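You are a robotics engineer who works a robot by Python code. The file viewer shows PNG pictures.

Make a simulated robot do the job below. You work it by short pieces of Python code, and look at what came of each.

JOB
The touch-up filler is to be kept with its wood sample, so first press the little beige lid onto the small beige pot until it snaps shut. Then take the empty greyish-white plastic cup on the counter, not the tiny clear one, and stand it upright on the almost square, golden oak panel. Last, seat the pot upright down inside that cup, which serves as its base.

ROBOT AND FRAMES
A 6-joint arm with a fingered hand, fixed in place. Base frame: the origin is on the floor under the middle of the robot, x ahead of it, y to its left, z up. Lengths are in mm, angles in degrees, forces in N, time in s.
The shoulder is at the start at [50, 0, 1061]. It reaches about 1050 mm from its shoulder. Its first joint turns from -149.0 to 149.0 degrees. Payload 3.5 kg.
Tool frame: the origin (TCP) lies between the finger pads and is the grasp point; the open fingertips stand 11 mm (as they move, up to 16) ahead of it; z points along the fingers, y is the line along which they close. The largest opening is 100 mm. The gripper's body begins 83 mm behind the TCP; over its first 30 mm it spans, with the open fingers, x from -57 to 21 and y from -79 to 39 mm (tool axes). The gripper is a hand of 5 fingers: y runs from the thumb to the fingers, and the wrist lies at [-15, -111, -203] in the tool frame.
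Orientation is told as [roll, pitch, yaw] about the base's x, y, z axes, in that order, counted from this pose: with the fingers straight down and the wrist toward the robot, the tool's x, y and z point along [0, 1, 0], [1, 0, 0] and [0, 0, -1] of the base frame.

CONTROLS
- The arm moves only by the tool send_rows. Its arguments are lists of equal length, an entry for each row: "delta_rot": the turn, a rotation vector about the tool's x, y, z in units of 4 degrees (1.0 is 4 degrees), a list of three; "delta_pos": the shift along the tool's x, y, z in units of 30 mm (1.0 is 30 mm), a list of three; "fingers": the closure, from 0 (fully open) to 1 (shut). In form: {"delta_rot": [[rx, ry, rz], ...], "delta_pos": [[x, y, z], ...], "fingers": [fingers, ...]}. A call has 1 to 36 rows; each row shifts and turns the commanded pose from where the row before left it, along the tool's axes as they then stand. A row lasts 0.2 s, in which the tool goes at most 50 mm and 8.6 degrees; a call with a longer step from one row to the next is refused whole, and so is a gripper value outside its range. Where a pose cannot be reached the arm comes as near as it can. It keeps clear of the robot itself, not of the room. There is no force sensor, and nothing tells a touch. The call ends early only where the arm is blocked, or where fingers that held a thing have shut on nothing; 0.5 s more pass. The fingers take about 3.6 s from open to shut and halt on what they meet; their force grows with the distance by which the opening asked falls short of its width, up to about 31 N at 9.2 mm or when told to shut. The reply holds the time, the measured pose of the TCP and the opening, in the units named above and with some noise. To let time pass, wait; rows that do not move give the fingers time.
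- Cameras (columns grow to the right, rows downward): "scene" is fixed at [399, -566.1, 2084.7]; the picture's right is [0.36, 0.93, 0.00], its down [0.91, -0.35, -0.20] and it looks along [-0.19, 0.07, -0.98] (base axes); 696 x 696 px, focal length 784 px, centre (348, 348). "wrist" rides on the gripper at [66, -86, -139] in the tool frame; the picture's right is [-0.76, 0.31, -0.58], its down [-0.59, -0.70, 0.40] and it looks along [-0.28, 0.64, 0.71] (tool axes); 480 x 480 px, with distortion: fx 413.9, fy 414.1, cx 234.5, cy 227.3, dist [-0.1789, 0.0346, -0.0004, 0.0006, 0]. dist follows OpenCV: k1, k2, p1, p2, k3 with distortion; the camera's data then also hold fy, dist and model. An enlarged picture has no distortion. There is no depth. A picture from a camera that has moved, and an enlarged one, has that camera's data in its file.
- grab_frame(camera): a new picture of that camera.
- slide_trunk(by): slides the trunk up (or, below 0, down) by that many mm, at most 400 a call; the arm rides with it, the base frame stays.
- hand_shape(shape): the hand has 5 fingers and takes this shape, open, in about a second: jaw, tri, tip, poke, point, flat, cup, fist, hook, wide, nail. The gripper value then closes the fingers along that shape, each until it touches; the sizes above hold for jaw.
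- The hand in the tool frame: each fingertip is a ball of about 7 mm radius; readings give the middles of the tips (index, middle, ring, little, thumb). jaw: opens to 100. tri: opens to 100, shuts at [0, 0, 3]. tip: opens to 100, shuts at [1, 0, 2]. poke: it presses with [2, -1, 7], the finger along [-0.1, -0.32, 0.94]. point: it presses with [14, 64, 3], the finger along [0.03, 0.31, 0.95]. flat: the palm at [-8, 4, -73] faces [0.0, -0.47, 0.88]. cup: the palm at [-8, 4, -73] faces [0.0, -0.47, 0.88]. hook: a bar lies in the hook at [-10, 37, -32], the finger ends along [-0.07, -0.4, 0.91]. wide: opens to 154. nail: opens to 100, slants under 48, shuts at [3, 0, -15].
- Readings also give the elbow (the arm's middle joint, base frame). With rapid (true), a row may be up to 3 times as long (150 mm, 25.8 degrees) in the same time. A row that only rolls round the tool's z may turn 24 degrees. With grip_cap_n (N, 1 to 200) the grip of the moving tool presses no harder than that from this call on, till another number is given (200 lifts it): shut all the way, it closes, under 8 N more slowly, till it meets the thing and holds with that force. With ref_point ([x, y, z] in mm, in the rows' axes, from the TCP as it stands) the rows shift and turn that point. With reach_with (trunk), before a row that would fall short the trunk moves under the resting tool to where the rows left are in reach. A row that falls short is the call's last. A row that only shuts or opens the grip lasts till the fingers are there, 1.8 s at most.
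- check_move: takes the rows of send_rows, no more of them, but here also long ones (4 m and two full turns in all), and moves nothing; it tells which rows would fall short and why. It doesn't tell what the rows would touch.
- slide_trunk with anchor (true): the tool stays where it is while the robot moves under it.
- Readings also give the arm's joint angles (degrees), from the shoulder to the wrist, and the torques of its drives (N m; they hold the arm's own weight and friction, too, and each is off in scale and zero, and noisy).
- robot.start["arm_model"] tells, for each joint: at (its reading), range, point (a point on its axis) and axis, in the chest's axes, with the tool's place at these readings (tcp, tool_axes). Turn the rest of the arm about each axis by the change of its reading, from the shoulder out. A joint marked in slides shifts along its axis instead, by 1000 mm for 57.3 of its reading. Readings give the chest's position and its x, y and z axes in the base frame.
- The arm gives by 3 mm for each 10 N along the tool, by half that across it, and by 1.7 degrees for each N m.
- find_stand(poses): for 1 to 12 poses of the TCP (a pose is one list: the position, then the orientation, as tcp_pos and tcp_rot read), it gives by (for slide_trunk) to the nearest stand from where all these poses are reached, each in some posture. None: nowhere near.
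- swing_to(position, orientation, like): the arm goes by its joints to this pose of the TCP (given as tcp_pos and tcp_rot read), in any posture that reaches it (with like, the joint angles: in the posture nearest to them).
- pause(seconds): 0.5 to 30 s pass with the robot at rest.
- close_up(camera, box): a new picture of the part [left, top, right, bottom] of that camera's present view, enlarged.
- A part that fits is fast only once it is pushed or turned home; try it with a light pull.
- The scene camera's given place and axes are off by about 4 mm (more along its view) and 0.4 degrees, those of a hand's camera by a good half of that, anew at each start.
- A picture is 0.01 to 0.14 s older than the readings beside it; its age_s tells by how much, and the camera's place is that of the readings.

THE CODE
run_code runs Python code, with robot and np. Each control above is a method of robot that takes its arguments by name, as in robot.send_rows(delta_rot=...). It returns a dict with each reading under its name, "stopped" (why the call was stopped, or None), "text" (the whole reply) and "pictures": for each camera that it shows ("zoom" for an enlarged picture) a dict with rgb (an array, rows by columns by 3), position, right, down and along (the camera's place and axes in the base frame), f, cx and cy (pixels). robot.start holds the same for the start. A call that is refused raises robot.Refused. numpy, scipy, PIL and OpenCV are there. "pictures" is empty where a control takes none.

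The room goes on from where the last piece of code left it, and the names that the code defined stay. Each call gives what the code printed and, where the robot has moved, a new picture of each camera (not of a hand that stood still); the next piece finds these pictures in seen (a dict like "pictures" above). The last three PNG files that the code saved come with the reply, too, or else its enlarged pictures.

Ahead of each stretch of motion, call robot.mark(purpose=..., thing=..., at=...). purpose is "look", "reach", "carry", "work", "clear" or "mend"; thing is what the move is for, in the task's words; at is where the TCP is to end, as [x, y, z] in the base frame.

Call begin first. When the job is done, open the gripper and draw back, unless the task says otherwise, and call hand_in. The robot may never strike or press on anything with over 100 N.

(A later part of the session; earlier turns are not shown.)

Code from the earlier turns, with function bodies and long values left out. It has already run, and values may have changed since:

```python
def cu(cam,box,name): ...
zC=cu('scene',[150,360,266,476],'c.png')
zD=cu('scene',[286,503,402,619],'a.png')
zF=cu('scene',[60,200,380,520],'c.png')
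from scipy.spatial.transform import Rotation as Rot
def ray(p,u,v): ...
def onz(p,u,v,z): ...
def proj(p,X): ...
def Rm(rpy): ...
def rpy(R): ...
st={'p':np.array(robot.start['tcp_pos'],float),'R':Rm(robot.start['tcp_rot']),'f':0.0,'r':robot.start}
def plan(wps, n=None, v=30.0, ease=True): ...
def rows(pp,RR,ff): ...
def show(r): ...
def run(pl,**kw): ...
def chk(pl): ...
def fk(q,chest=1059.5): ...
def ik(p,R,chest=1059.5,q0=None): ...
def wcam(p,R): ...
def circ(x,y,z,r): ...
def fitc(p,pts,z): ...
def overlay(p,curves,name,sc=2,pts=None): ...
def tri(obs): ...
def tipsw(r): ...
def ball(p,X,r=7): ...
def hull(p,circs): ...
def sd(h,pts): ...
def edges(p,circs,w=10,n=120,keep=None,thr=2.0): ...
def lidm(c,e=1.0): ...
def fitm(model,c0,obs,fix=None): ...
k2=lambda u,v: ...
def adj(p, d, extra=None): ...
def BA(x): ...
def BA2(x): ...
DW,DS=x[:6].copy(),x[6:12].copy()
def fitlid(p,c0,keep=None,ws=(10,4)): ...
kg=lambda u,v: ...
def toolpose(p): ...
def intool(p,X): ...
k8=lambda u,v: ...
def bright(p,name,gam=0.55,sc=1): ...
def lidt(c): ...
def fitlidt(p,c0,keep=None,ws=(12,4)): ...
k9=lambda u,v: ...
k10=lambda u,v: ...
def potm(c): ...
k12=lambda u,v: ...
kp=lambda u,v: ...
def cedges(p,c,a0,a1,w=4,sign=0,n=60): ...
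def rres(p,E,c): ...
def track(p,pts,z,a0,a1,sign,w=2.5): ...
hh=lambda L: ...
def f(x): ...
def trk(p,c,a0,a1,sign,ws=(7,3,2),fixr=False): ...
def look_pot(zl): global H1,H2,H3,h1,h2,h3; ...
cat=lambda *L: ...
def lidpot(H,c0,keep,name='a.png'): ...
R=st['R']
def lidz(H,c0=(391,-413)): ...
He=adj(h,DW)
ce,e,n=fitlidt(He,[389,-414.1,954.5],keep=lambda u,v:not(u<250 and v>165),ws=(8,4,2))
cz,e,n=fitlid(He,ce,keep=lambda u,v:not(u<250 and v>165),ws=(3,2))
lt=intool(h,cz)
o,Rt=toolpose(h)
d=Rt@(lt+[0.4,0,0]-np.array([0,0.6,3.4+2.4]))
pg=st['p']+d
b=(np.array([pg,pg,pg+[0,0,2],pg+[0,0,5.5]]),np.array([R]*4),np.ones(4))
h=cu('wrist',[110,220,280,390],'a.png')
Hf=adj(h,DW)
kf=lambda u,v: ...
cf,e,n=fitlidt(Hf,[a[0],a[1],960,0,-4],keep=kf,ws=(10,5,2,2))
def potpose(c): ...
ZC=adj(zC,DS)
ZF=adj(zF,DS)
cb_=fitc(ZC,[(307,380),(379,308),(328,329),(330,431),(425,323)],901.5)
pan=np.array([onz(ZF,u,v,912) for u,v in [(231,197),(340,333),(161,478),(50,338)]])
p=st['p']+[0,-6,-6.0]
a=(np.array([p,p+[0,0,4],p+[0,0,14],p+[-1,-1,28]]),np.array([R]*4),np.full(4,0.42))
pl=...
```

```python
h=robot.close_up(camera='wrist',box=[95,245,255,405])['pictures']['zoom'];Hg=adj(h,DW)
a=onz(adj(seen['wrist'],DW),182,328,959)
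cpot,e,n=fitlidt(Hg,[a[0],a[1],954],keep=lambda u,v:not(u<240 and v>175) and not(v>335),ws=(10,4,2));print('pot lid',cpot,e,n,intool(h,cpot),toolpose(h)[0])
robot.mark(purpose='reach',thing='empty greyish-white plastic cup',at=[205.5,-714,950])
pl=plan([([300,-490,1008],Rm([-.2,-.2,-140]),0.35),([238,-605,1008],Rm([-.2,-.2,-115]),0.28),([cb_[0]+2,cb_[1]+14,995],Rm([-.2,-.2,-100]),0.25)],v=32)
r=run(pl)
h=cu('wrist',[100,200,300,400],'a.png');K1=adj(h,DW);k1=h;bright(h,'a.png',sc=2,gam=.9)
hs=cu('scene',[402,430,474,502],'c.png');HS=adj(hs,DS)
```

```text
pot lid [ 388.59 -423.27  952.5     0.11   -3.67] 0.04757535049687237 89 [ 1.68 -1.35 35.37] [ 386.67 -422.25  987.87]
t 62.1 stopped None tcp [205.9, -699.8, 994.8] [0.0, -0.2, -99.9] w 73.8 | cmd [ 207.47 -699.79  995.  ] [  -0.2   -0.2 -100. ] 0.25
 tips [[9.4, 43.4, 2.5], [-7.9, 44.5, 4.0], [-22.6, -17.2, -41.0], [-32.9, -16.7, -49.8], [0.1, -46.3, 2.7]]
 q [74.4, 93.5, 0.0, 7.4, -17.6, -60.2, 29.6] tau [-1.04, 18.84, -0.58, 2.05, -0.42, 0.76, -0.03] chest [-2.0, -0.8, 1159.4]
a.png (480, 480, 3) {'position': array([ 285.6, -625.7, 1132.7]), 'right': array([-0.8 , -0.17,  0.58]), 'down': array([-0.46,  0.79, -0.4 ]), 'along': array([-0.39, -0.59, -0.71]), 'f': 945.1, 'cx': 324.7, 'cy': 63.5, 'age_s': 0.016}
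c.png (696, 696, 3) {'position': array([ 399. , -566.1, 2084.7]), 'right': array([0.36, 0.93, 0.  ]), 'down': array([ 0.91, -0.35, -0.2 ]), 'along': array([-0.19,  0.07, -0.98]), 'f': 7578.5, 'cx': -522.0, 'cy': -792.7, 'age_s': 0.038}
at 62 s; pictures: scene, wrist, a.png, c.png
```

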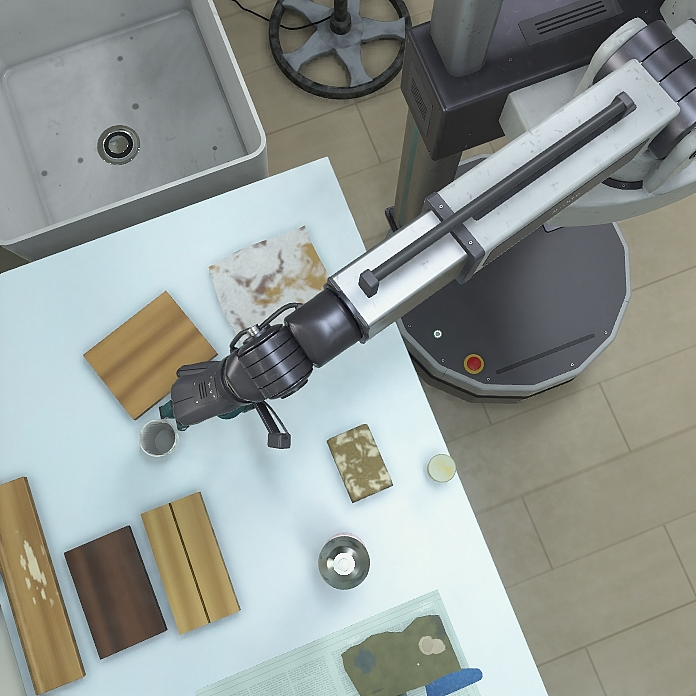

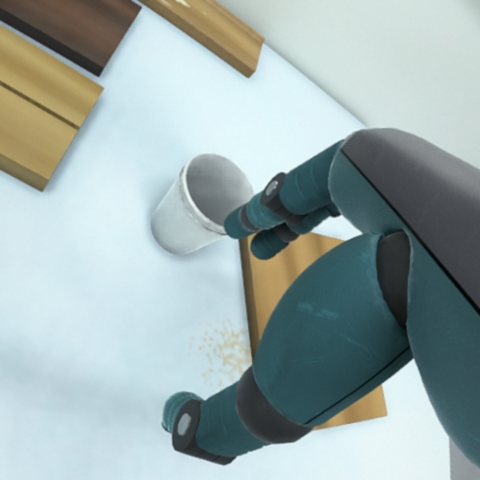

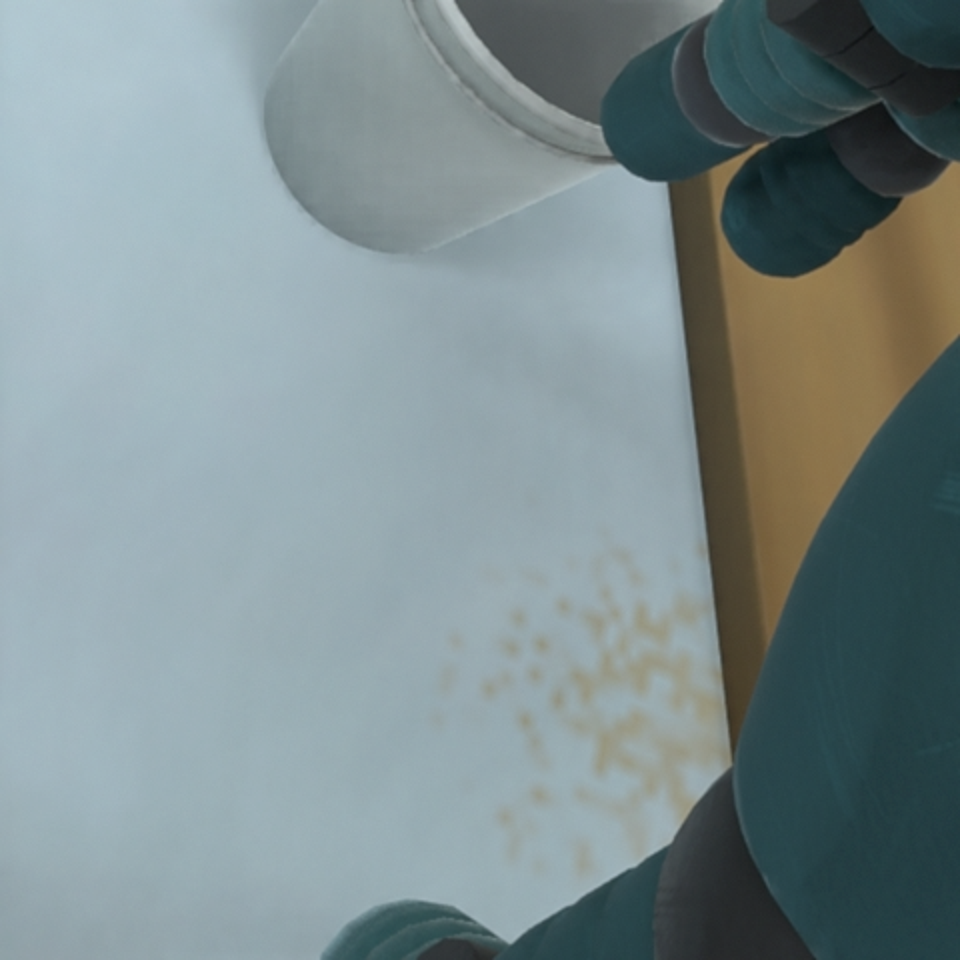

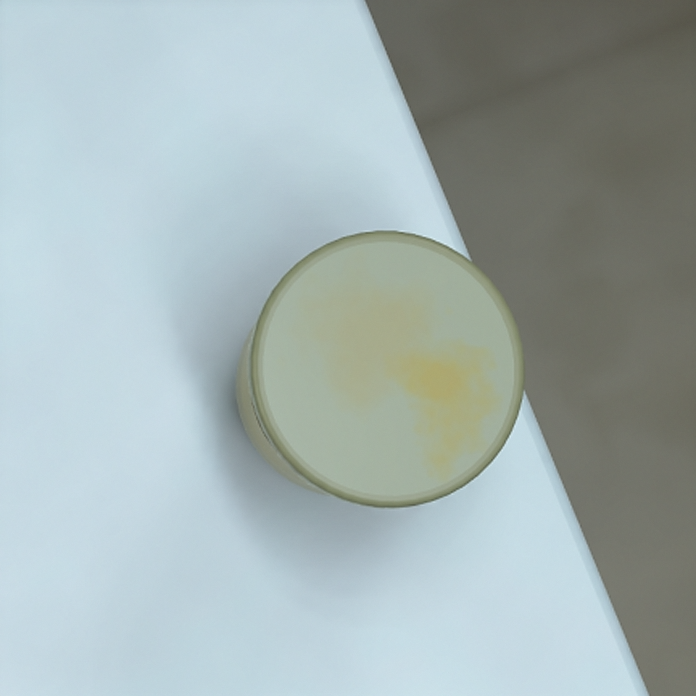

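```python
k1=cu('wrist',[135,135,275,275],'a.png');K1=adj(k1,DW);bright(k1,'a.png',sc=2,gam=1)
ks=cu('scene',[118,398,198,478],'c.png');KS=adj(ks,DS)
kk=cu('scene',[60,200,380,520],'b.png')
```

```text
a.png (480, 480, 3) {'position': array([ 285.6, -625.7, 1132.7]), 'right': array([-0.8 , -0.17,  0.58]), 'down': array([-0.46,  0.79, -0.4 ]), 'along': array([-0.39, -0.59, -0.71]), 'f': 1395.4, 'cx': 342.1, 'cy': 317.1, 'age_s': 0.016}
c.png (696, 696, 3) {'position': array([ 399. , -566.1, 2084.7]), 'right': array([0.36, 0.93, 0.  ]), 'down': array([ 0.91, -0.35, -0.2 ]), 'along': array([-0.19,  0.07, -0.98]), 'f': 6820.6, 'cx': 2001.0, 'cy': -435.0, 'age_s': 0.038}
b.png (696, 696, 3) {'position': array([ 399. , -566.1, 2084.7]), 'right': array([0.36, 0.93, 0.  ]), 'down': array([ 0.91, -0.35, -0.2 ]), 'along': array([-0.19,  0.07, -0.98]), 'f': 1705.2, 'cx': 626.4, 'cy': 321.9, 'age_s': 0.038}
at 62 s; pictures: a.png, c.png, b.png
```

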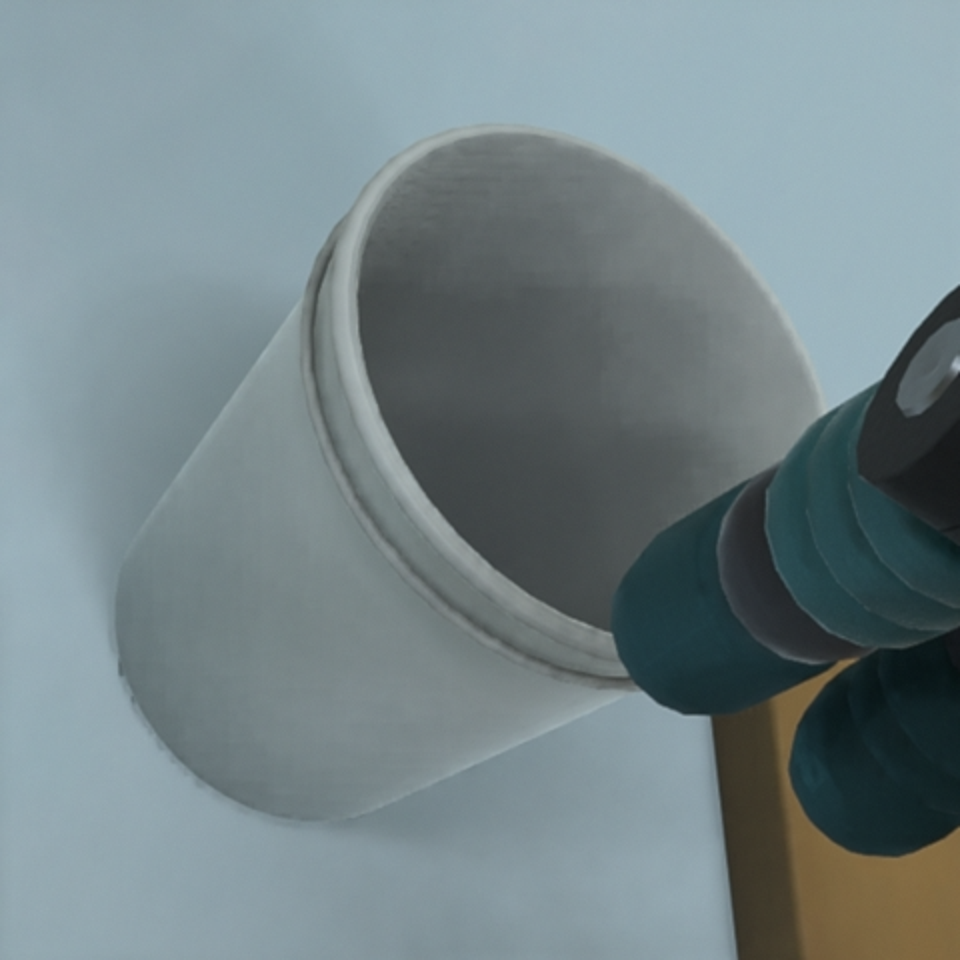

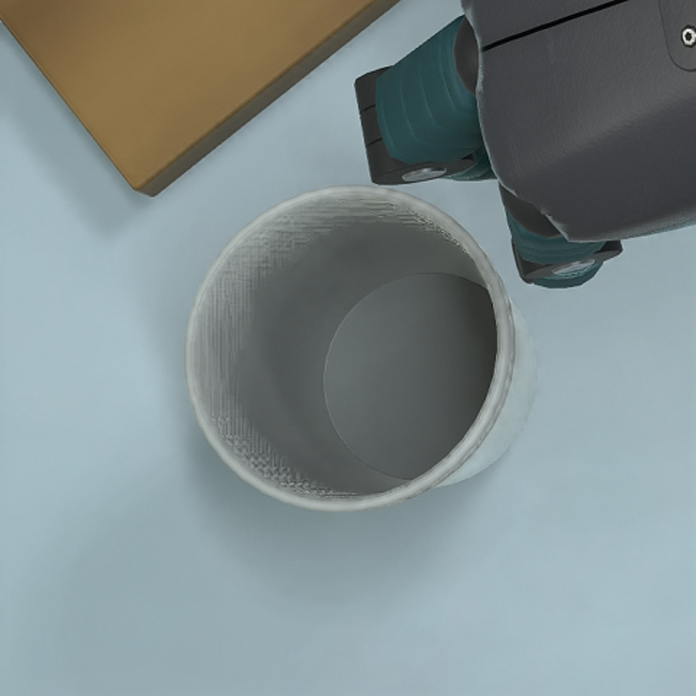

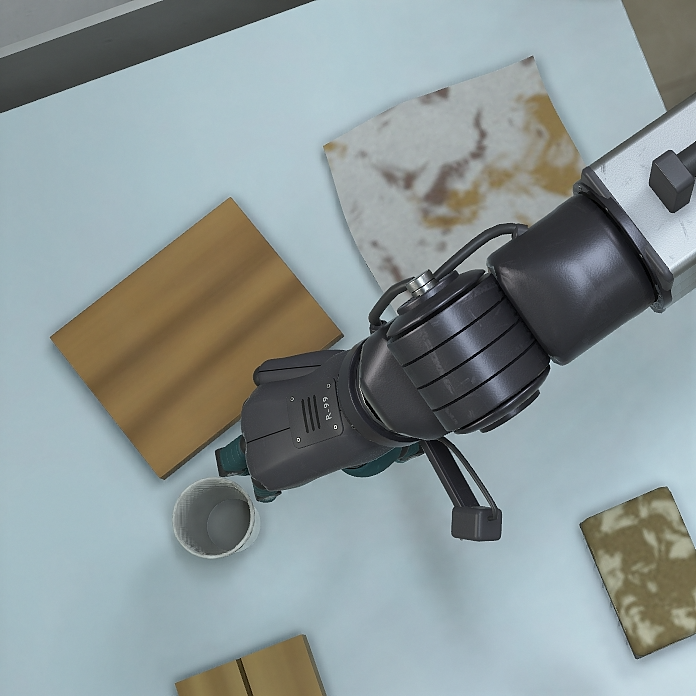

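```python
rimW=hh([(500,124),(400,152),(337,260),(335,340),(380,470),(470,580),(580,647),(630,162),(740,252),(815,375)])
botW=hh([(115,620),(133,697),(200,778),(260,812),(320,822)])
print('base wrist',fitc(K1,botW,900.3));print('base scene',fitc(KS,[(323,377),(428,272),(354,303),(354,451),(480,286),(410,480)],901.5))
for z in (955,958,961): print(z,fitc(K1,rimW,z),fitc(KS,[(186,348),(350,185),(513,348),(350,511)],z),fitc(KS,[(200,348),(350,199),(498,348),(350,497)],z))
pe=np.array([onz(K1,u,v,900) for u,v in hh([(711,716),(738,958)])]);print('panel bottom edge',pe)
for z in (910,912,914,916): print(z,np.array([onz(K1,u,v,z) for u,v in hh([(773,697),(797,958)])])[:,:2].ravel())
print('panel corner scene',onz(KS,153,197,900),[onz(KS,137,190,z) for z in (910,912,914)])
print('pot',trk(HS,[388,-423,957,20.3],0,360,0,ws=(10,4,2)))
ks2=robot.close_up(camera='scene',box=[118,398,198,478])['pictures']['zoom']
a=fitc(KS,[(186,348),(350,185),(513,348),(350,511)],958)
trk(KS,[a[0],a[1],958,27],180,400,0,ws=(4,2));trk(adj(ks2,DS),[a[0],a[1],958,27],180,400,0,ws=(4,2))
```

```text
base wrist [ 204.74 -789.76   19.17    0.11]
base scene [ 206.68 -787.63   17.9     0.28]
955 [ 202.54 -793.88   28.05    0.18] [ 206.46 -788.05   27.06    0.06] [ 206.46 -788.13   24.7     0.02]
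958 [ 203.97 -791.03   27.58    0.18] [ 206.98 -787.46   26.99    0.06] [ 206.97 -787.55   24.63    0.02]
961 [ 205.39 -788.19   27.1     0.18] [ 207.49 -786.88   26.91    0.06] [ 207.48 -786.96   24.56    0.02]
panel bottom edge [[ 152.29 -810.52  900.  ]
 [ 142.73 -782.32  900.  ]]
910 [ 150.56 -809.42  141.51 -779.16]
912 [ 151.79 -807.77  142.81 -777.78]
914 [ 153.02 -806.11  144.12 -776.4 ]
916 [ 154.24 -804.46  145.43 -775.02]
panel corner scene [ 159.89 -822.69  900.  ] [array([ 159.76, -822.75,  910.  ]), array([ 160.17, -822.32,  912.  ]), array([ 160.57, -821.89,  914.  ])]
[ 388.83 -422.57  957.     20.22] 41 0.125
pot [ 388.83 -422.57  957.     20.22]
[ 206.98 -787.85  958.     26.72] 60 0.042
[ 206.98 -787.87  958.     26.7 ] 60 0.039
at 62 s; pictures: 301_zoom.png
```

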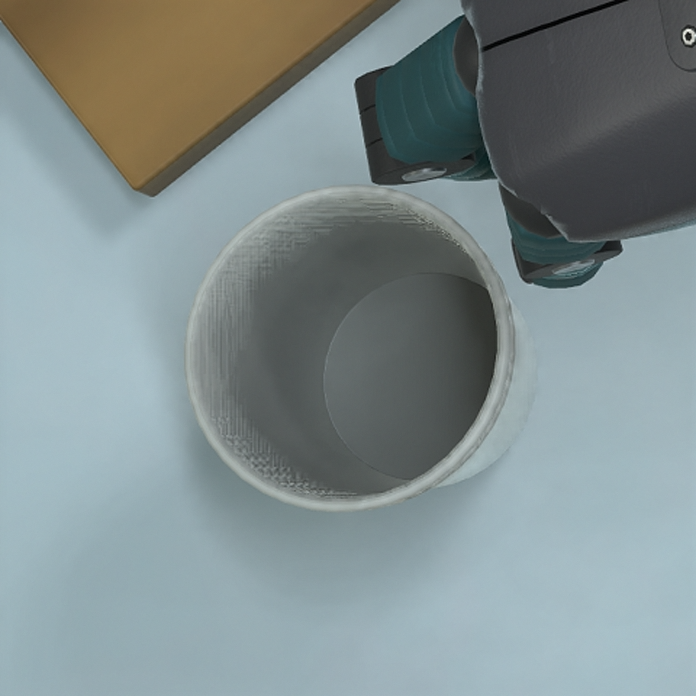

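```python
robot.mark(purpose='reach',thing='empty greyish-white plastic cup',at=[205,-789.5,951])
off=np.array([1.5,0,0])
c=np.array([205.0,-789.6,0])+off
RC=Rm([-.2,0,-95])
pl=plan([(c+[0,12,986],RC,None),(c+[0,0,972],RC,None),(c+[0,0,951],RC,0.3)],n=10)
print(pl[0]);k=robot.check_move(**rows(*pl));print(k['text'])
if 'fall short:' not in k['text']:
    r=run(pl)
    k2=cu('wrist',[100,210,310,420],'a.png');K2=adj(k2,DW);bright(k2,'a.png',sc=2,gam=.9)
```

```text
[[ 207.34 -707.59  994.95]
 [ 207.14 -719.35  994.63]
 [ 206.92 -733.3   993.81]
 [ 206.71 -747.89  992.29]
 [ 206.57 -761.92  989.98]
 [ 206.5  -774.54  986.92]
 [ 206.5  -786.34  979.28]
 [ 206.5  -789.6   967.71]
 [ 206.5  -789.6   957.84]
 [ 206.5  -789.6   951.  ]]
every row is in reach
fingertips at the last pose, as now bent (base frame): [[212.0, -833.0, 949.0], [194.0, -833.0, 948.0], [185.0, -770.0, 993.0], [175.0, -771.0, 1001.0], [210.0, -744.0, 949.0]]
t 64.6 stopped None tcp [206.4, -789.9, 950.9] [-0.2, -0.2, -94.9] w 70.6 | cmd [ 206.5 -789.6  951. ] [ -0.2   0.  -95. ] 0.3
 tips [[8.9, 41.8, 4.4], [-7.9, 41.3, 3.5], [-23.7, -17.3, -41.4], [-33.5, -16.1, -48.9], [-0.9, -43.4, 3.2]]
 q [77.2, 89.5, 0.0, 12.2, -13.3, -54.5, 21.9] tau [-0.95, 21.01, -0.48, 0.11, -0.37, 0.78, 0.03] chest [-2.0, -1.1, 1159.4]
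a.png (480, 480, 3) {'position': array([ 279.7, -708.7, 1089.1]), 'right': array([-0.78, -0.24,  0.58]), 'down': array([-0.53,  0.75, -0.4 ]), 'along': array([-0.34, -0.62, -0.71]), 'f': 890.7, 'cx': 309.2, 'cy': 37.9, 'age_s': 0.022}
at 65 s; pictures: scene, wrist, a.png
```

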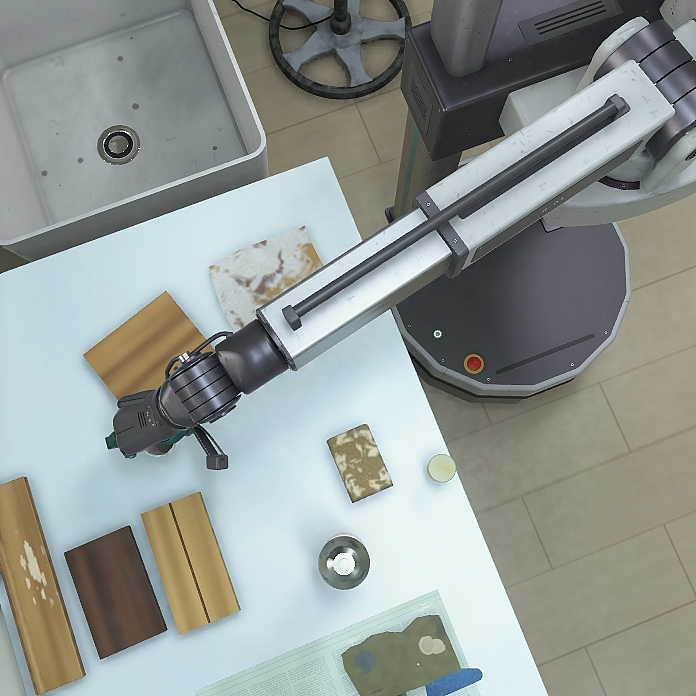

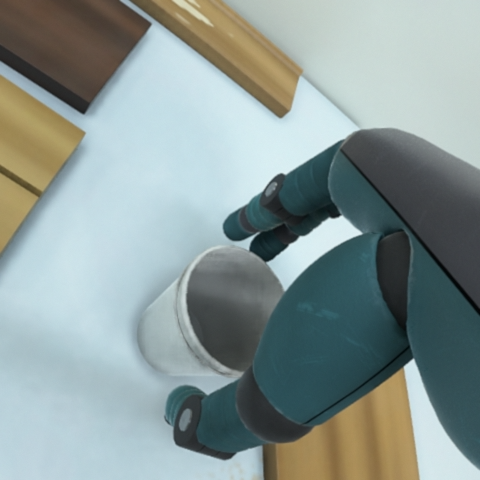

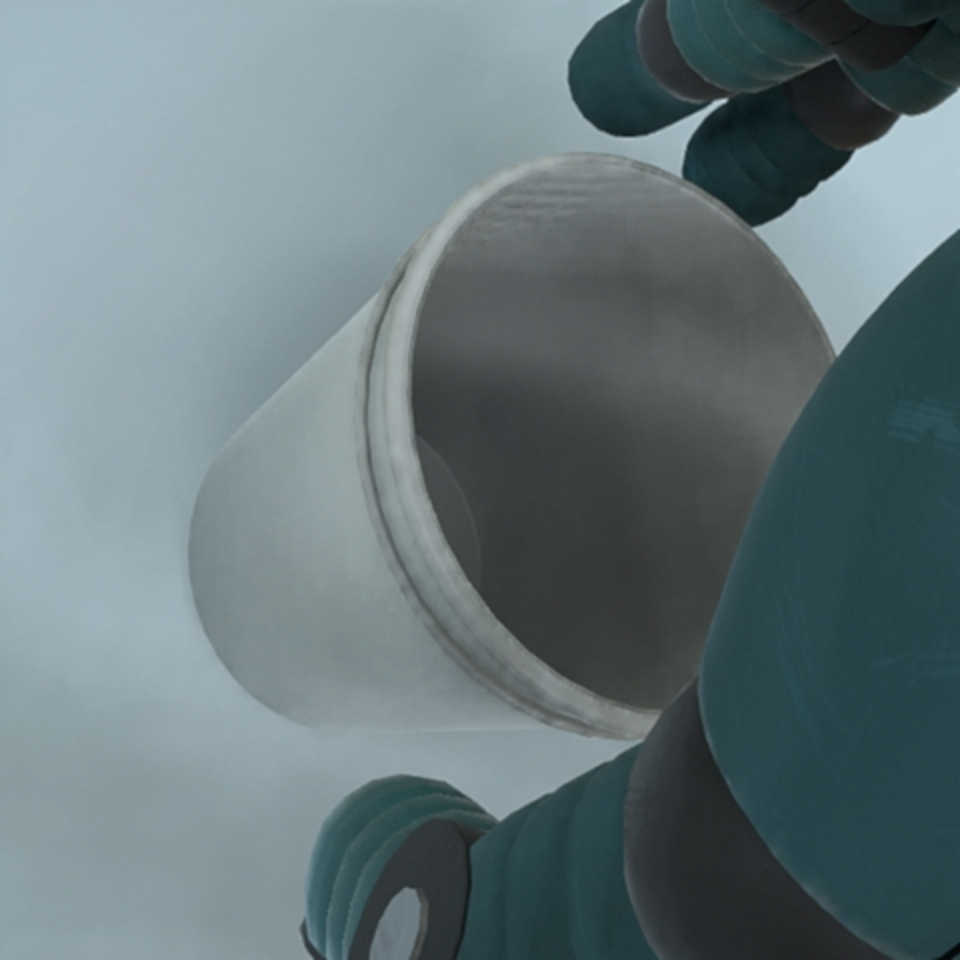

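```python
rim2=hh([(590,152),(490,178),(690,180),(780,258),(832,348),(388,380),(400,490),(450,600),(530,680),(620,722)])
b2=fitc(K2,hh([(188,550),(205,478),(200,622),(240,686),(290,720)]),900.3);r2=fitc(K2,rim2,959.5);print(b2,r2,intool(k2,[r2[0],r2[1],959.5]))
lt=intool(k2,[r2[0],r2[1],959.5]);o,Rt=toolpose(k2)
d=Rt@np.array([lt[0]+0.4,lt[1]-0.3,0]);print(d)
assert np.abs(d).max()<4
p=st['p']+[d[0],d[1],0];R=st['R']
r=run((np.array([p,p,p]),np.array([R]*3),np.array([0.36,1,1.])),grip_cap_n=7)
k3=cu('wrist',[100,210,310,420],'a.png');K3=adj(k3,DW);bright(k3,'a.png',sc=2,gam=.9)
```

```text
[ 205.42 -787.24   19.      0.03] [ 205.28 -787.68   27.23    0.33] [-1.5  -0.98 -8.53]
[-0.99  1.37  0.  ]
t 67.1 stopped None tcp [206.1, -788.9, 950.8] [-0.2, -0.2, -94.9] w 41.1 | cmd [ 205.51 -788.23  951.  ] [ -0.2   0.  -95. ] 1.0
 tips [[9.2, 24.9, 3.9], [-7.2, 24.4, 3.8], [-22.7, -18.4, -47.9], [-30.4, -17.9, -59.5], [-0.3, -31.6, 3.3]]
 q [77.3, 89.6, 0.0, 12.2, -13.2, -54.5, 21.8] tau [-0.78, 20.53, -0.36, -0.13, -0.32, 0.86, -0.02] chest [-2.0, -1.1, 1159.4]
a.png (480, 480, 3) {'position': array([ 278.5, -707.8, 1089.9]), 'right': array([-0.78, -0.24,  0.58]), 'down': array([-0.53,  0.75, -0.4 ]), 'along': array([-0.34, -0.62, -0.71]), 'f': 890.7, 'cx': 309.2, 'cy': 37.9, 'age_s': 0.027}
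at 67 s; pictures: scene, wrist, a.png
```

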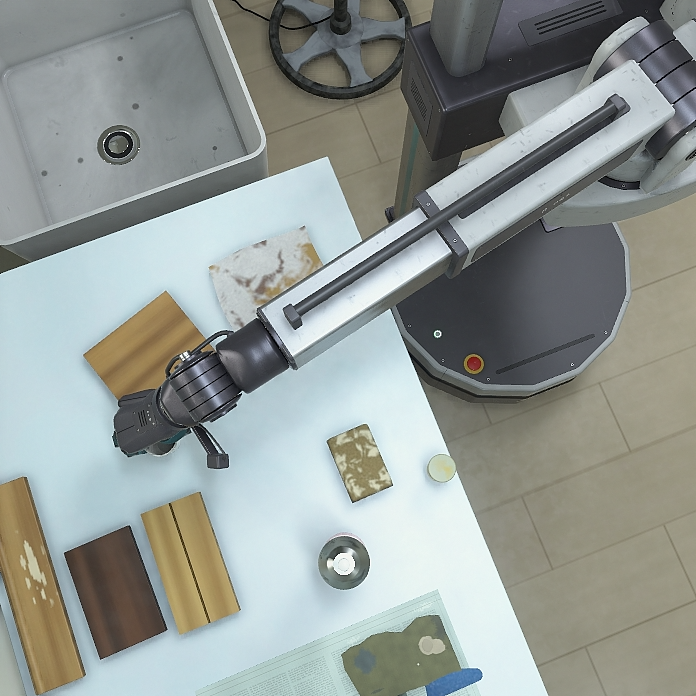

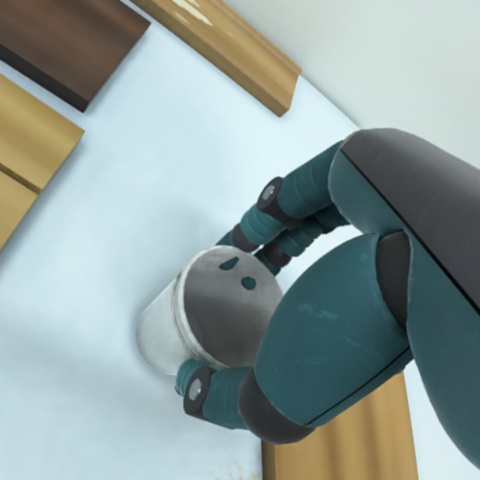

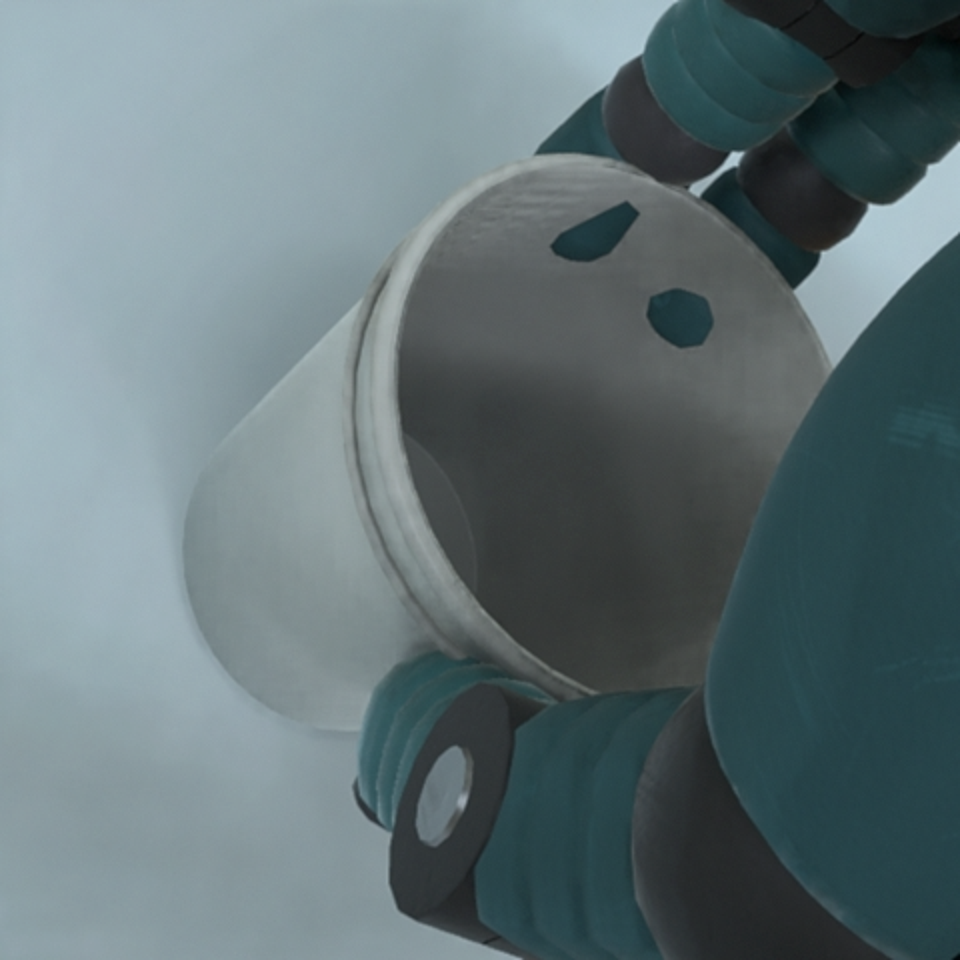

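```python
robot.mark(purpose='carry',thing='empty greyish-white plastic cup onto the golden oak panel',at=[74,-768,962.5])
p=st['p'].copy();RP=Rm([-.2,0,-85])
pl=plan([(p+[0,0,17],None,None),(p+[-30,4,30],None,None),([90,-770,980],RP,None),([74,-768.5,968],RP,None)],n=11)
print(pl[0]);k=robot.check_move(**rows(*pl));print(k['text'])
if 'fall short:' not in k['text']:
    r=run(pl,grip_cap_n=3.5)
    k4=cu('wrist',[100,210,310,420],'a.png');K4=adj(k4,DW);bright(k4,'a.png',sc=2,gam=.9)
```

```text
[[ 205.51 -788.23  959.58]
 [ 205.33 -788.21  969.09]
 [ 194.29 -786.78  976.98]
 [ 174.93 -784.14  981.  ]
 [ 156.9  -781.21  980.97]
 [ 137.6  -777.71  980.86]
 [ 118.81 -774.32  980.65]
 [ 102.2  -771.6   980.34]
 [  88.96 -769.89  979.89]
 [  79.65 -768.97  973.7 ]
 [  74.   -768.5   968.  ]]
every row is in reach
fingertips at the last pose, as now bent (base frame): [[85.0, -793.0, 965.0], [68.0, -793.0, 965.0], [49.0, -752.0, 1017.0], [41.0, -753.0, 1028.0], [71.0, -737.0, 966.0]]
t 69.9 stopped None tcp [73.8, -770.5, 968.9] [-0.2, 0.3, -85.0] w 40.0 | cmd [  74.  -768.5  968. ] [ -0.2   0.  -85. ] 1.0
 tips [[9.2, 24.9, 3.9], [-8.7, 24.9, 3.8], [-24.6, -19.3, -50.2], [-31.9, -16.6, -57.8], [-0.3, -32.7, 3.0]]
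 q [89.8, 91.1, 0.0, 10.3, 3.3, -54.3, -6.1] tau [-1.21, 19.9, -0.2, 0.26, -0.06, 0.85, 0.0] chest [-2.3, -1.0, 1159.4]
a.png (480, 480, 3) {'position': array([ 131.3, -678.4, 1106.8]), 'right': array([-0.73, -0.37,  0.58]), 'down': array([-0.65,  0.65, -0.39]), 'along': array([-0.23, -0.66, -0.71]), 'f': 890.7, 'cx': 309.2, 'cy': 37.9, 'age_s': 0.033}
at 70 s; pictures: scene, wrist, a.png
```

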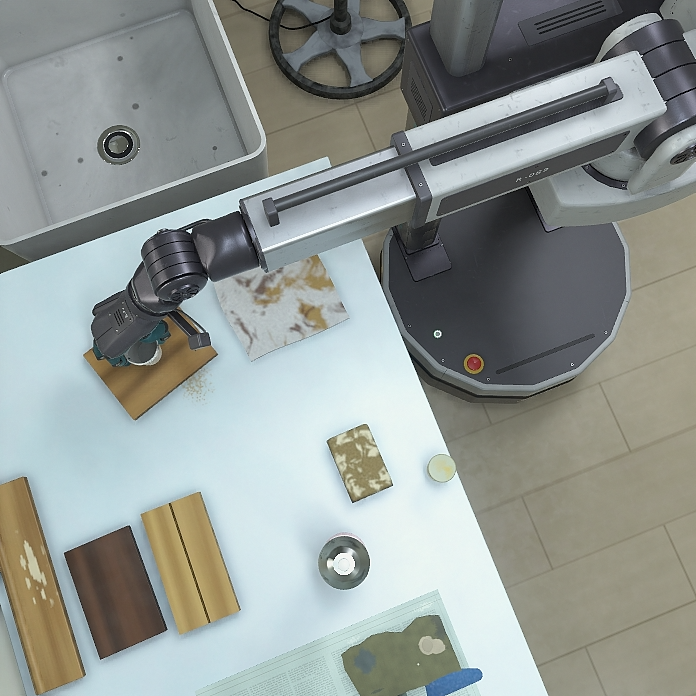

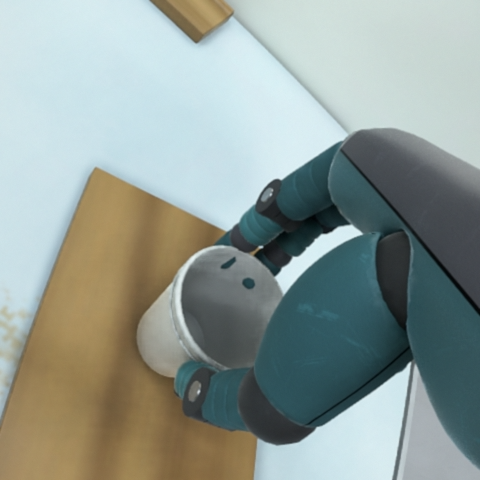

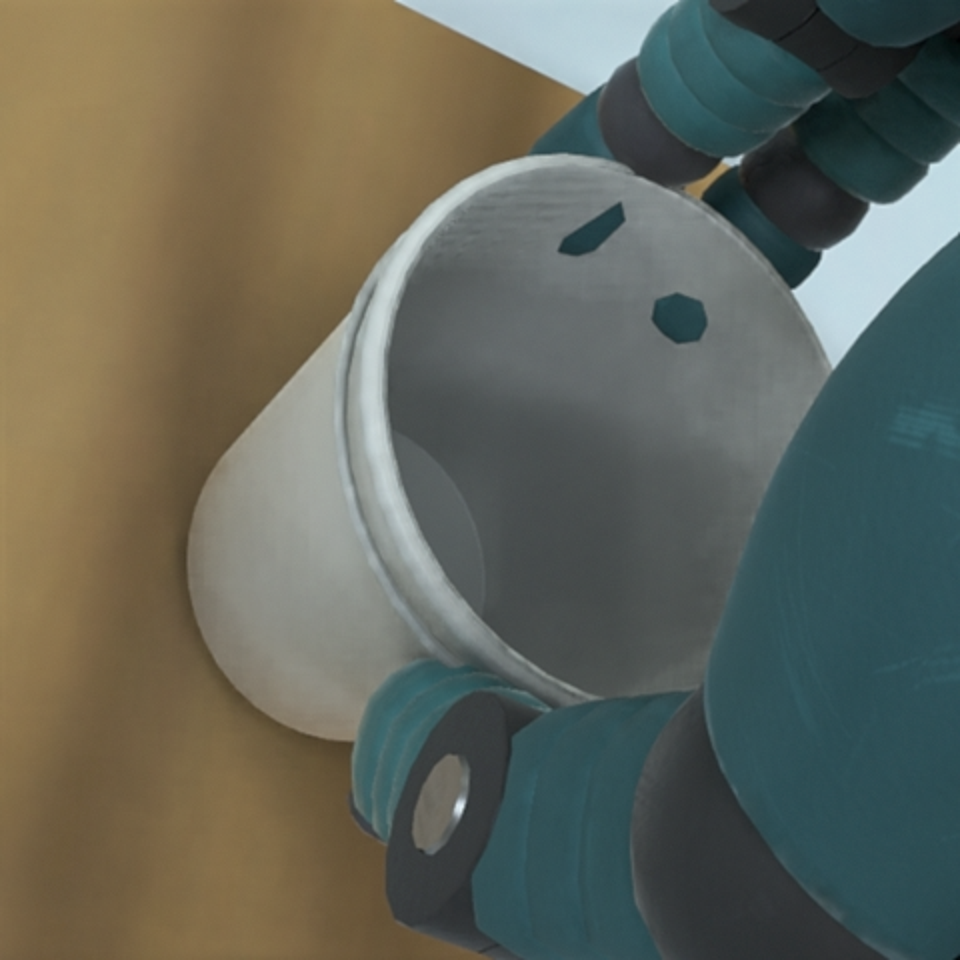

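```python
W4=adj(seen['wrist'],DW)
X,e=tri([(W4,96,167),(KS,137,190)]);print(X,e)
assert 908<X[2]<915
p=st['p']+[0,0,-6.2];R=st['R']
r=run((np.array([p+[0,0,3.5],p+[0,0,1.2],p]),np.array([R]*3),np.ones(3)))
robot.mark(purpose='clear',thing='empty greyish-white plastic cup',at=[74,-769,1005])
a=(np.array([p,p+[0,0,5],p+[0,0,16],p+[0,0,30],p+[0,1,42]]),np.array([R]*5),np.full(5,0.28))
r=run(a)
k5=cu('wrist',[80,230,280,430],'a.png');K5=adj(k5,DW);bright(k5,'a.png',sc=2,gam=.9)
```

```text
[ 159.37 -822.96  910.76] [0.6, 0.6]
t 70.9 stopped None tcp [73.2, -769.3, 962.4] [-0.2, 0.2, -85.0] w 39.9 | cmd [  74.  -768.5  961.8] [ -0.2   0.  -85. ] 1.0
 tips [[9.2, 24.9, 3.9], [-8.7, 24.9, 3.8], [-24.6, -19.3, -50.2], [-31.9, -16.6, -57.8], [-0.3, -32.7, 3.0]]
 q [89.8, 90.6, 0.0, 10.3, 3.3, -53.8, -6.0] tau [-1.41, 18.58, -0.49, 0.52, 0.01, 0.62, -0.01] chest [-2.4, -0.8, 1159.5]
t 73.3 stopped None tcp [73.3, -766.9, 1005.7] [-0.2, 0.2, -85.1] w 71.6 | cmd [  74.  -767.5 1003.8] [ -0.2   0.  -85. ] 0.28
 tips [[9.1, 43.0, 4.9], [-7.7, 42.7, 3.7], [-23.1, -16.5, -40.9], [-32.9, -15.6, -48.9], [-0.7, -43.6, 3.3]]
 q [89.8, 94.3, 0.0, 10.2, 3.2, -57.5, -5.8] tau [-1.01, 19.61, -0.76, 2.49, -0.05, 0.8, -0.02] chest [-2.4, -0.9, 1159.4]
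a.png (480, 480, 3) {'position': array([ 130.6, -675. , 1142.6]), 'right': array([-0.72, -0.37,  0.58]), 'down': array([-0.65,  0.65, -0.4 ]), 'along': array([-0.23, -0.66, -0.71]), 'f': 919.6, 'cx': 372.2, 'cy': -6.0, 'age_s': 0.024}
at 73 s; pictures: scene, wrist, a.png
```

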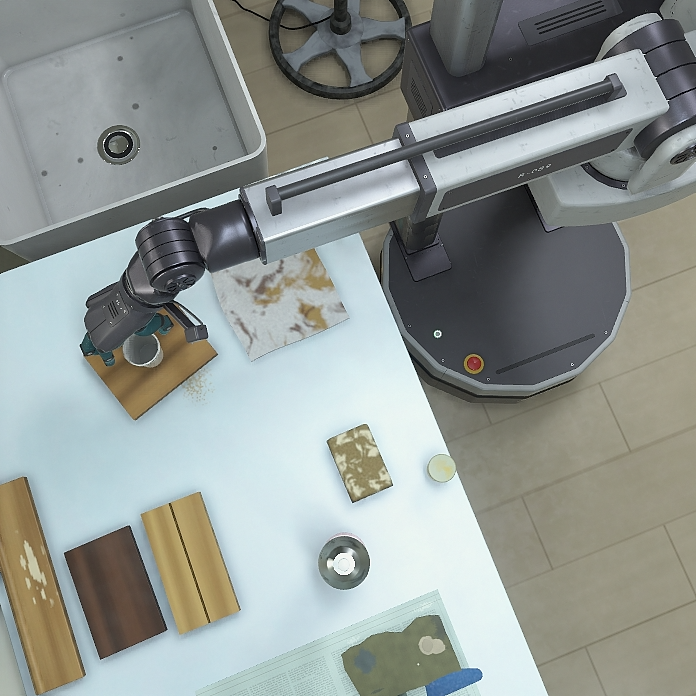

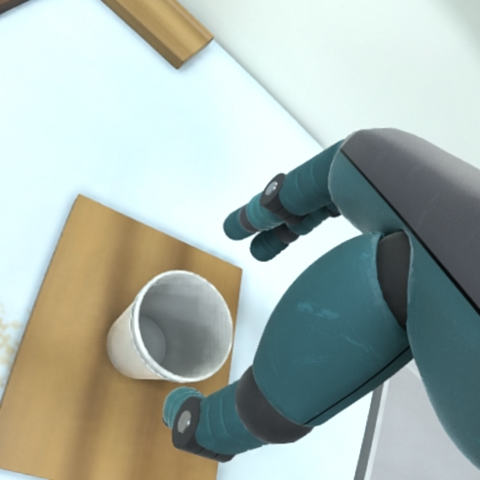

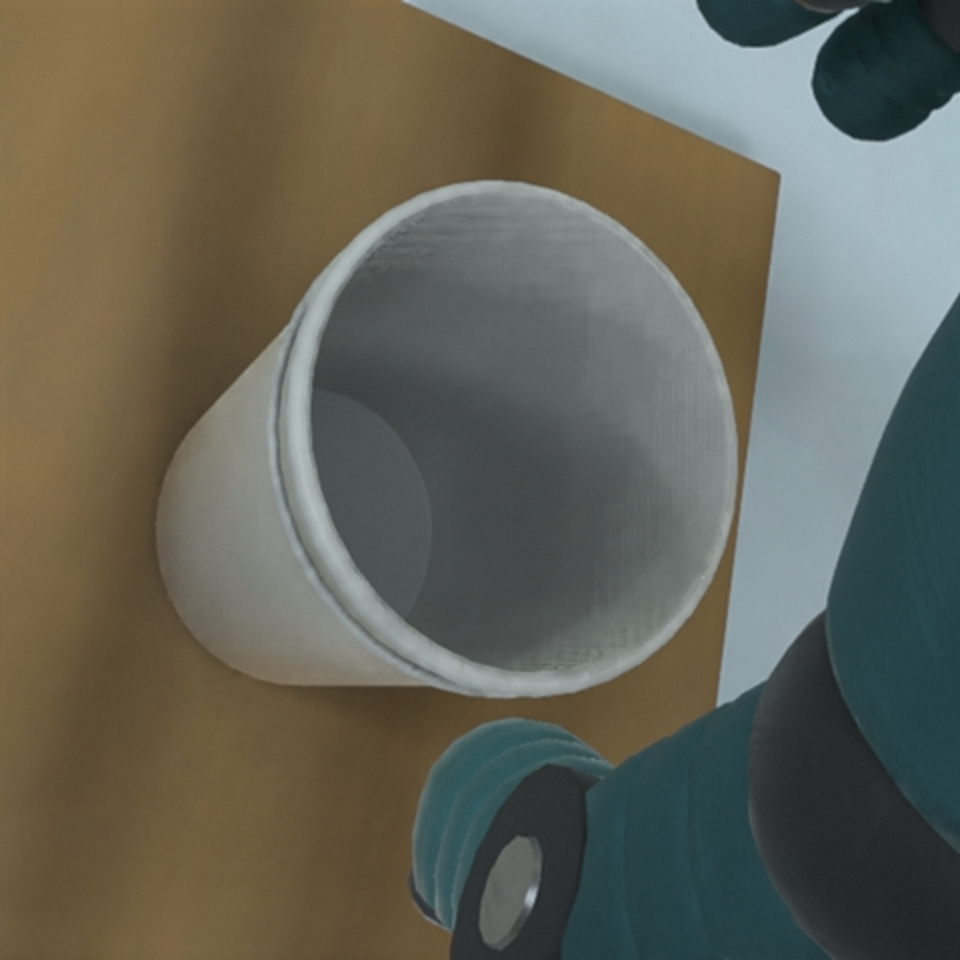

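```python
rim5=hh([(490,180),(390,212),(600,212),(690,300),(738,460),(712,580),(630,668),(520,698),(400,648),(315,545),(283,430)])
r5=fitc(K5,rim5,970.5);b5=fitc(K5,hh([(156,525),(178,448),(170,595),(215,655),(275,684)]),911.3);print(r5,b5,intool(k5,[r5[0],r5[1],970.5]),toolpose(k5)[0])
robot.mark(purpose='reach',thing='small beige pot',at=[388.5,-423,961])
RQ=Rm([-.25,-.15,-158.1])
pl=plan([([190,-620,1010],Rm([-.2,0,-112]),0.36),([300,-483,1005],Rm([-.2,0,-142]),0.44),([378,-428,988],RQ,0.44),([389.3,-423,978],RQ,0.44)],v=32)
print(pl[0][-7:]);k=robot.check_move(**rows(*pl));print(k['text'])
if 'fall short:' not in k['text']:
    r=run(pl,grip_cap_n=8)
    h=cu('wrist',[110,230,280,400],'a.png');Hh=adj(h,DW);bright(h,'a.png',sc=2,gam=.8)
    ks=cu('scene',[103,312,183,392],'c.png');KS2=adj(ks,DS)
```

```text
[  72.65 -766.88   27.33    0.32] [  72.25 -767.69   19.7     0.07] [ 0.64  0.96 33.82] [  72.08 -766.01 1004.32]
[[ 290.93 -491.61 1005.66]
 [ 311.92 -472.67 1003.88]
 [ 333.47 -455.94 1000.7 ]
 [ 353.18 -442.43  996.33]
 [ 369.4  -432.62  991.35]
 [ 381.39 -426.36  985.87]
 [ 389.3  -423.    978.  ]]
every row is in reach
fingertips at the last pose, as now bent (base frame): [[352.0, -447.0, 975.0], [345.0, -431.0, 975.0], [395.0, -394.0, 1020.0], [391.0, -386.0, 1028.0], [429.0, -406.0, 975.0]]
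t 78.2 stopped None tcp [387.9, -422.1, 979.6] [-0.2, -0.1, -157.8] w 57.9 | cmd [ 389.3 -423.   978. ] [  -0.25   -0.15 -158.1 ] 0.44
 tips [[8.9, 35.8, 3.6], [-8.6, 35.1, 3.1], [-23.1, -16.5, -40.9], [-32.7, -14.7, -49.2], [0.0, -36.6, 3.0]]
 q [40.0, 92.2, 0.0, 5.3, -34.1, -108.5, 111.4] tau [-0.58, 15.95, -0.64, 0.71, -0.86, -0.25, -0.06] chest [-0.6, -0.0, 1158.1]
a.png (480, 480, 3) {'position': array([ 494. , -450.7, 1118.5]), 'right': array([-0.57,  0.58,  0.58]), 'down': array([ 0.43,  0.81, -0.4 ]), 'along': array([-0.7 ,  0.02, -0.71]), 'f': 1109.2, 'cx': 352.5, 'cy': -7.2, 'age_s': 0.035}
c.png (696, 696, 3) {'position': array([ 399. , -566.1, 2084.7]), 'right': array([0.36, 0.93, 0.  ]), 'down': array([ 0.91, -0.35, -0.2 ]), 'along': array([-0.19,  0.07, -0.98]), 'f': 6820.6, 'cx': 2131.5, 'cy': 313.2, 'age_s': 0.023}
at 78 s; pictures: scene, wrist, a.png, c.png
```

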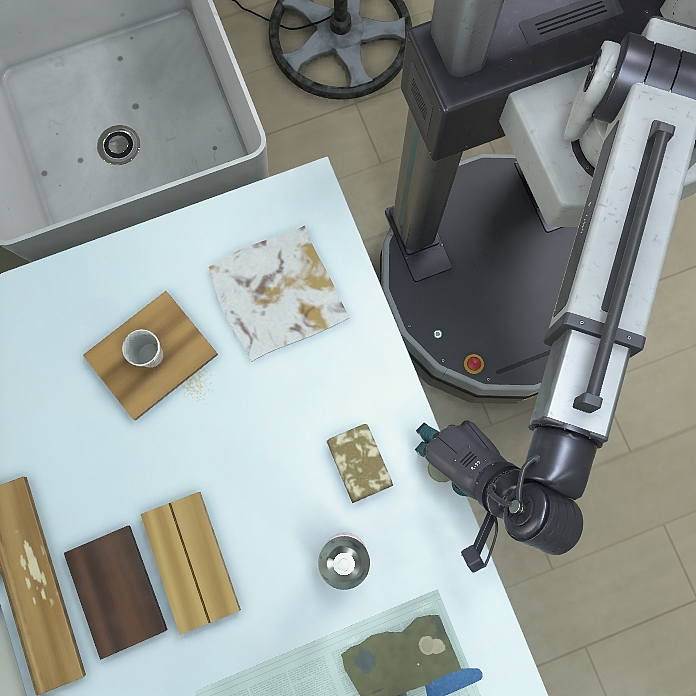

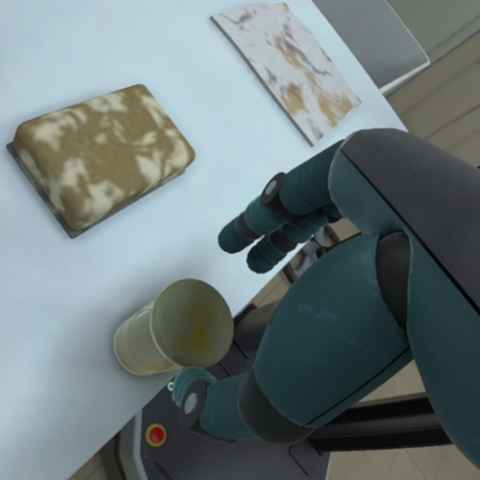

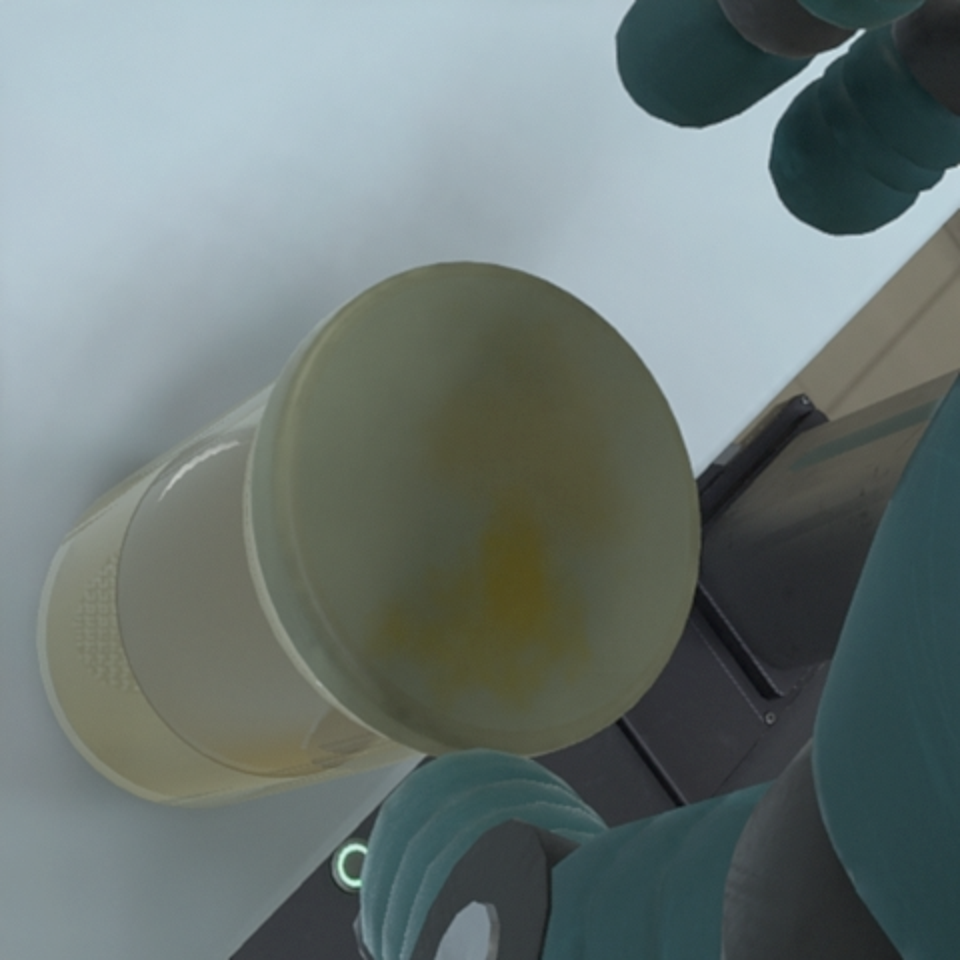

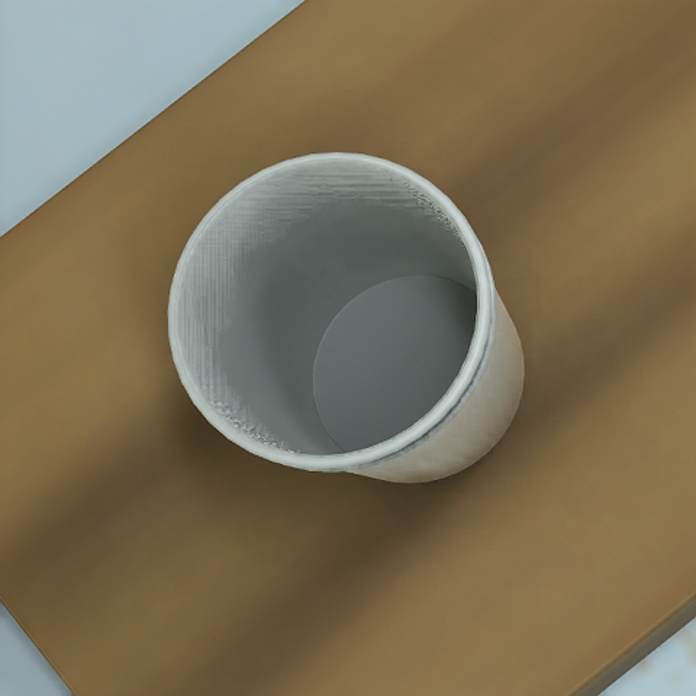

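```python
a=onz(Hh,243,250,959)
kh=lambda u,v:not(u<215 and v>185) and not(v>365)
ch,e,n=fitlid(Hh,[a[0],a[1],954],keep=kh,ws=(10,4,2));lt=intool(h,ch);o,Rt=toolpose(h);print(ch,e,n,lt)
d=Rt@(lt-np.array([0.3,-0.8,6.2]));print(d)
assert np.abs(d[:2]).max()<5 and -23<d[2]<-16
pg=st['p']+d;R=st['R']
a=plan([(st['p']+[d[0],d[1],d[2]/2],None,None),(pg,None,0.52)],n=5)
b=(np.array([pg,pg]),np.array([R]*2),np.ones(2))
r=run(cat(a,b),grip_cap_n=8)
h=cu('wrist',[110,220,280,390],'a.png');Hi=adj(h,DW)
a=onz(Hi,318,252,959)
ci,e,n=fitlidt(Hi,[a[0],a[1],954,0,0],keep=kf,ws=(10,5,2,2));print(ci,e,n,intool(h,ci))
overlay(Hi,lidt(ci)[::5]+potpose(ci),'a.png')
```

```text
[ 391.91 -422.64  955.94   20.42    5.14] 0.0402697002225683 68 [ 1.91 -2.1  24.57]
[  1.75  -0.92 -18.38]
t 81.5 stopped None tcp [390.8, -422.4, 959.5] [-0.2, -0.1, -157.8] w 33.8 | cmd [ 391.05 -423.92  959.62] [  -0.25   -0.15 -158.1 ] 1.0
 tips [[9.4, 24.4, 3.9], [-9.2, 23.0, 4.4], [-22.3, -19.2, -49.2], [-32.3, -17.4, -57.3], [0.0, -27.1, 3.2]]
 q [39.9, 90.3, 0.0, 5.3, -33.7, -106.9, 112.6] tau [-0.68, 16.28, -0.59, 0.1, -0.86, -0.28, -0.1] chest [-0.6, -0.0, 1158.1]
a.png (480, 480, 3) {'position': array([ 494.7, -452.4, 1097.8]), 'right': array([-0.57,  0.58,  0.58]), 'down': array([ 0.43,  0.81, -0.4 ]), 'along': array([-0.7 ,  0.02, -0.71]), 'f': 1116.0, 'cx': 352.8, 'cy': 19.9, 'age_s': 0.025}
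[ 390.9  -424.07  955.04   -0.97   -1.11] 0.039633768067168056 68 [ 1.11 -0.32  4.71]
at 81 s; pictures: scene, wrist, a.png
```

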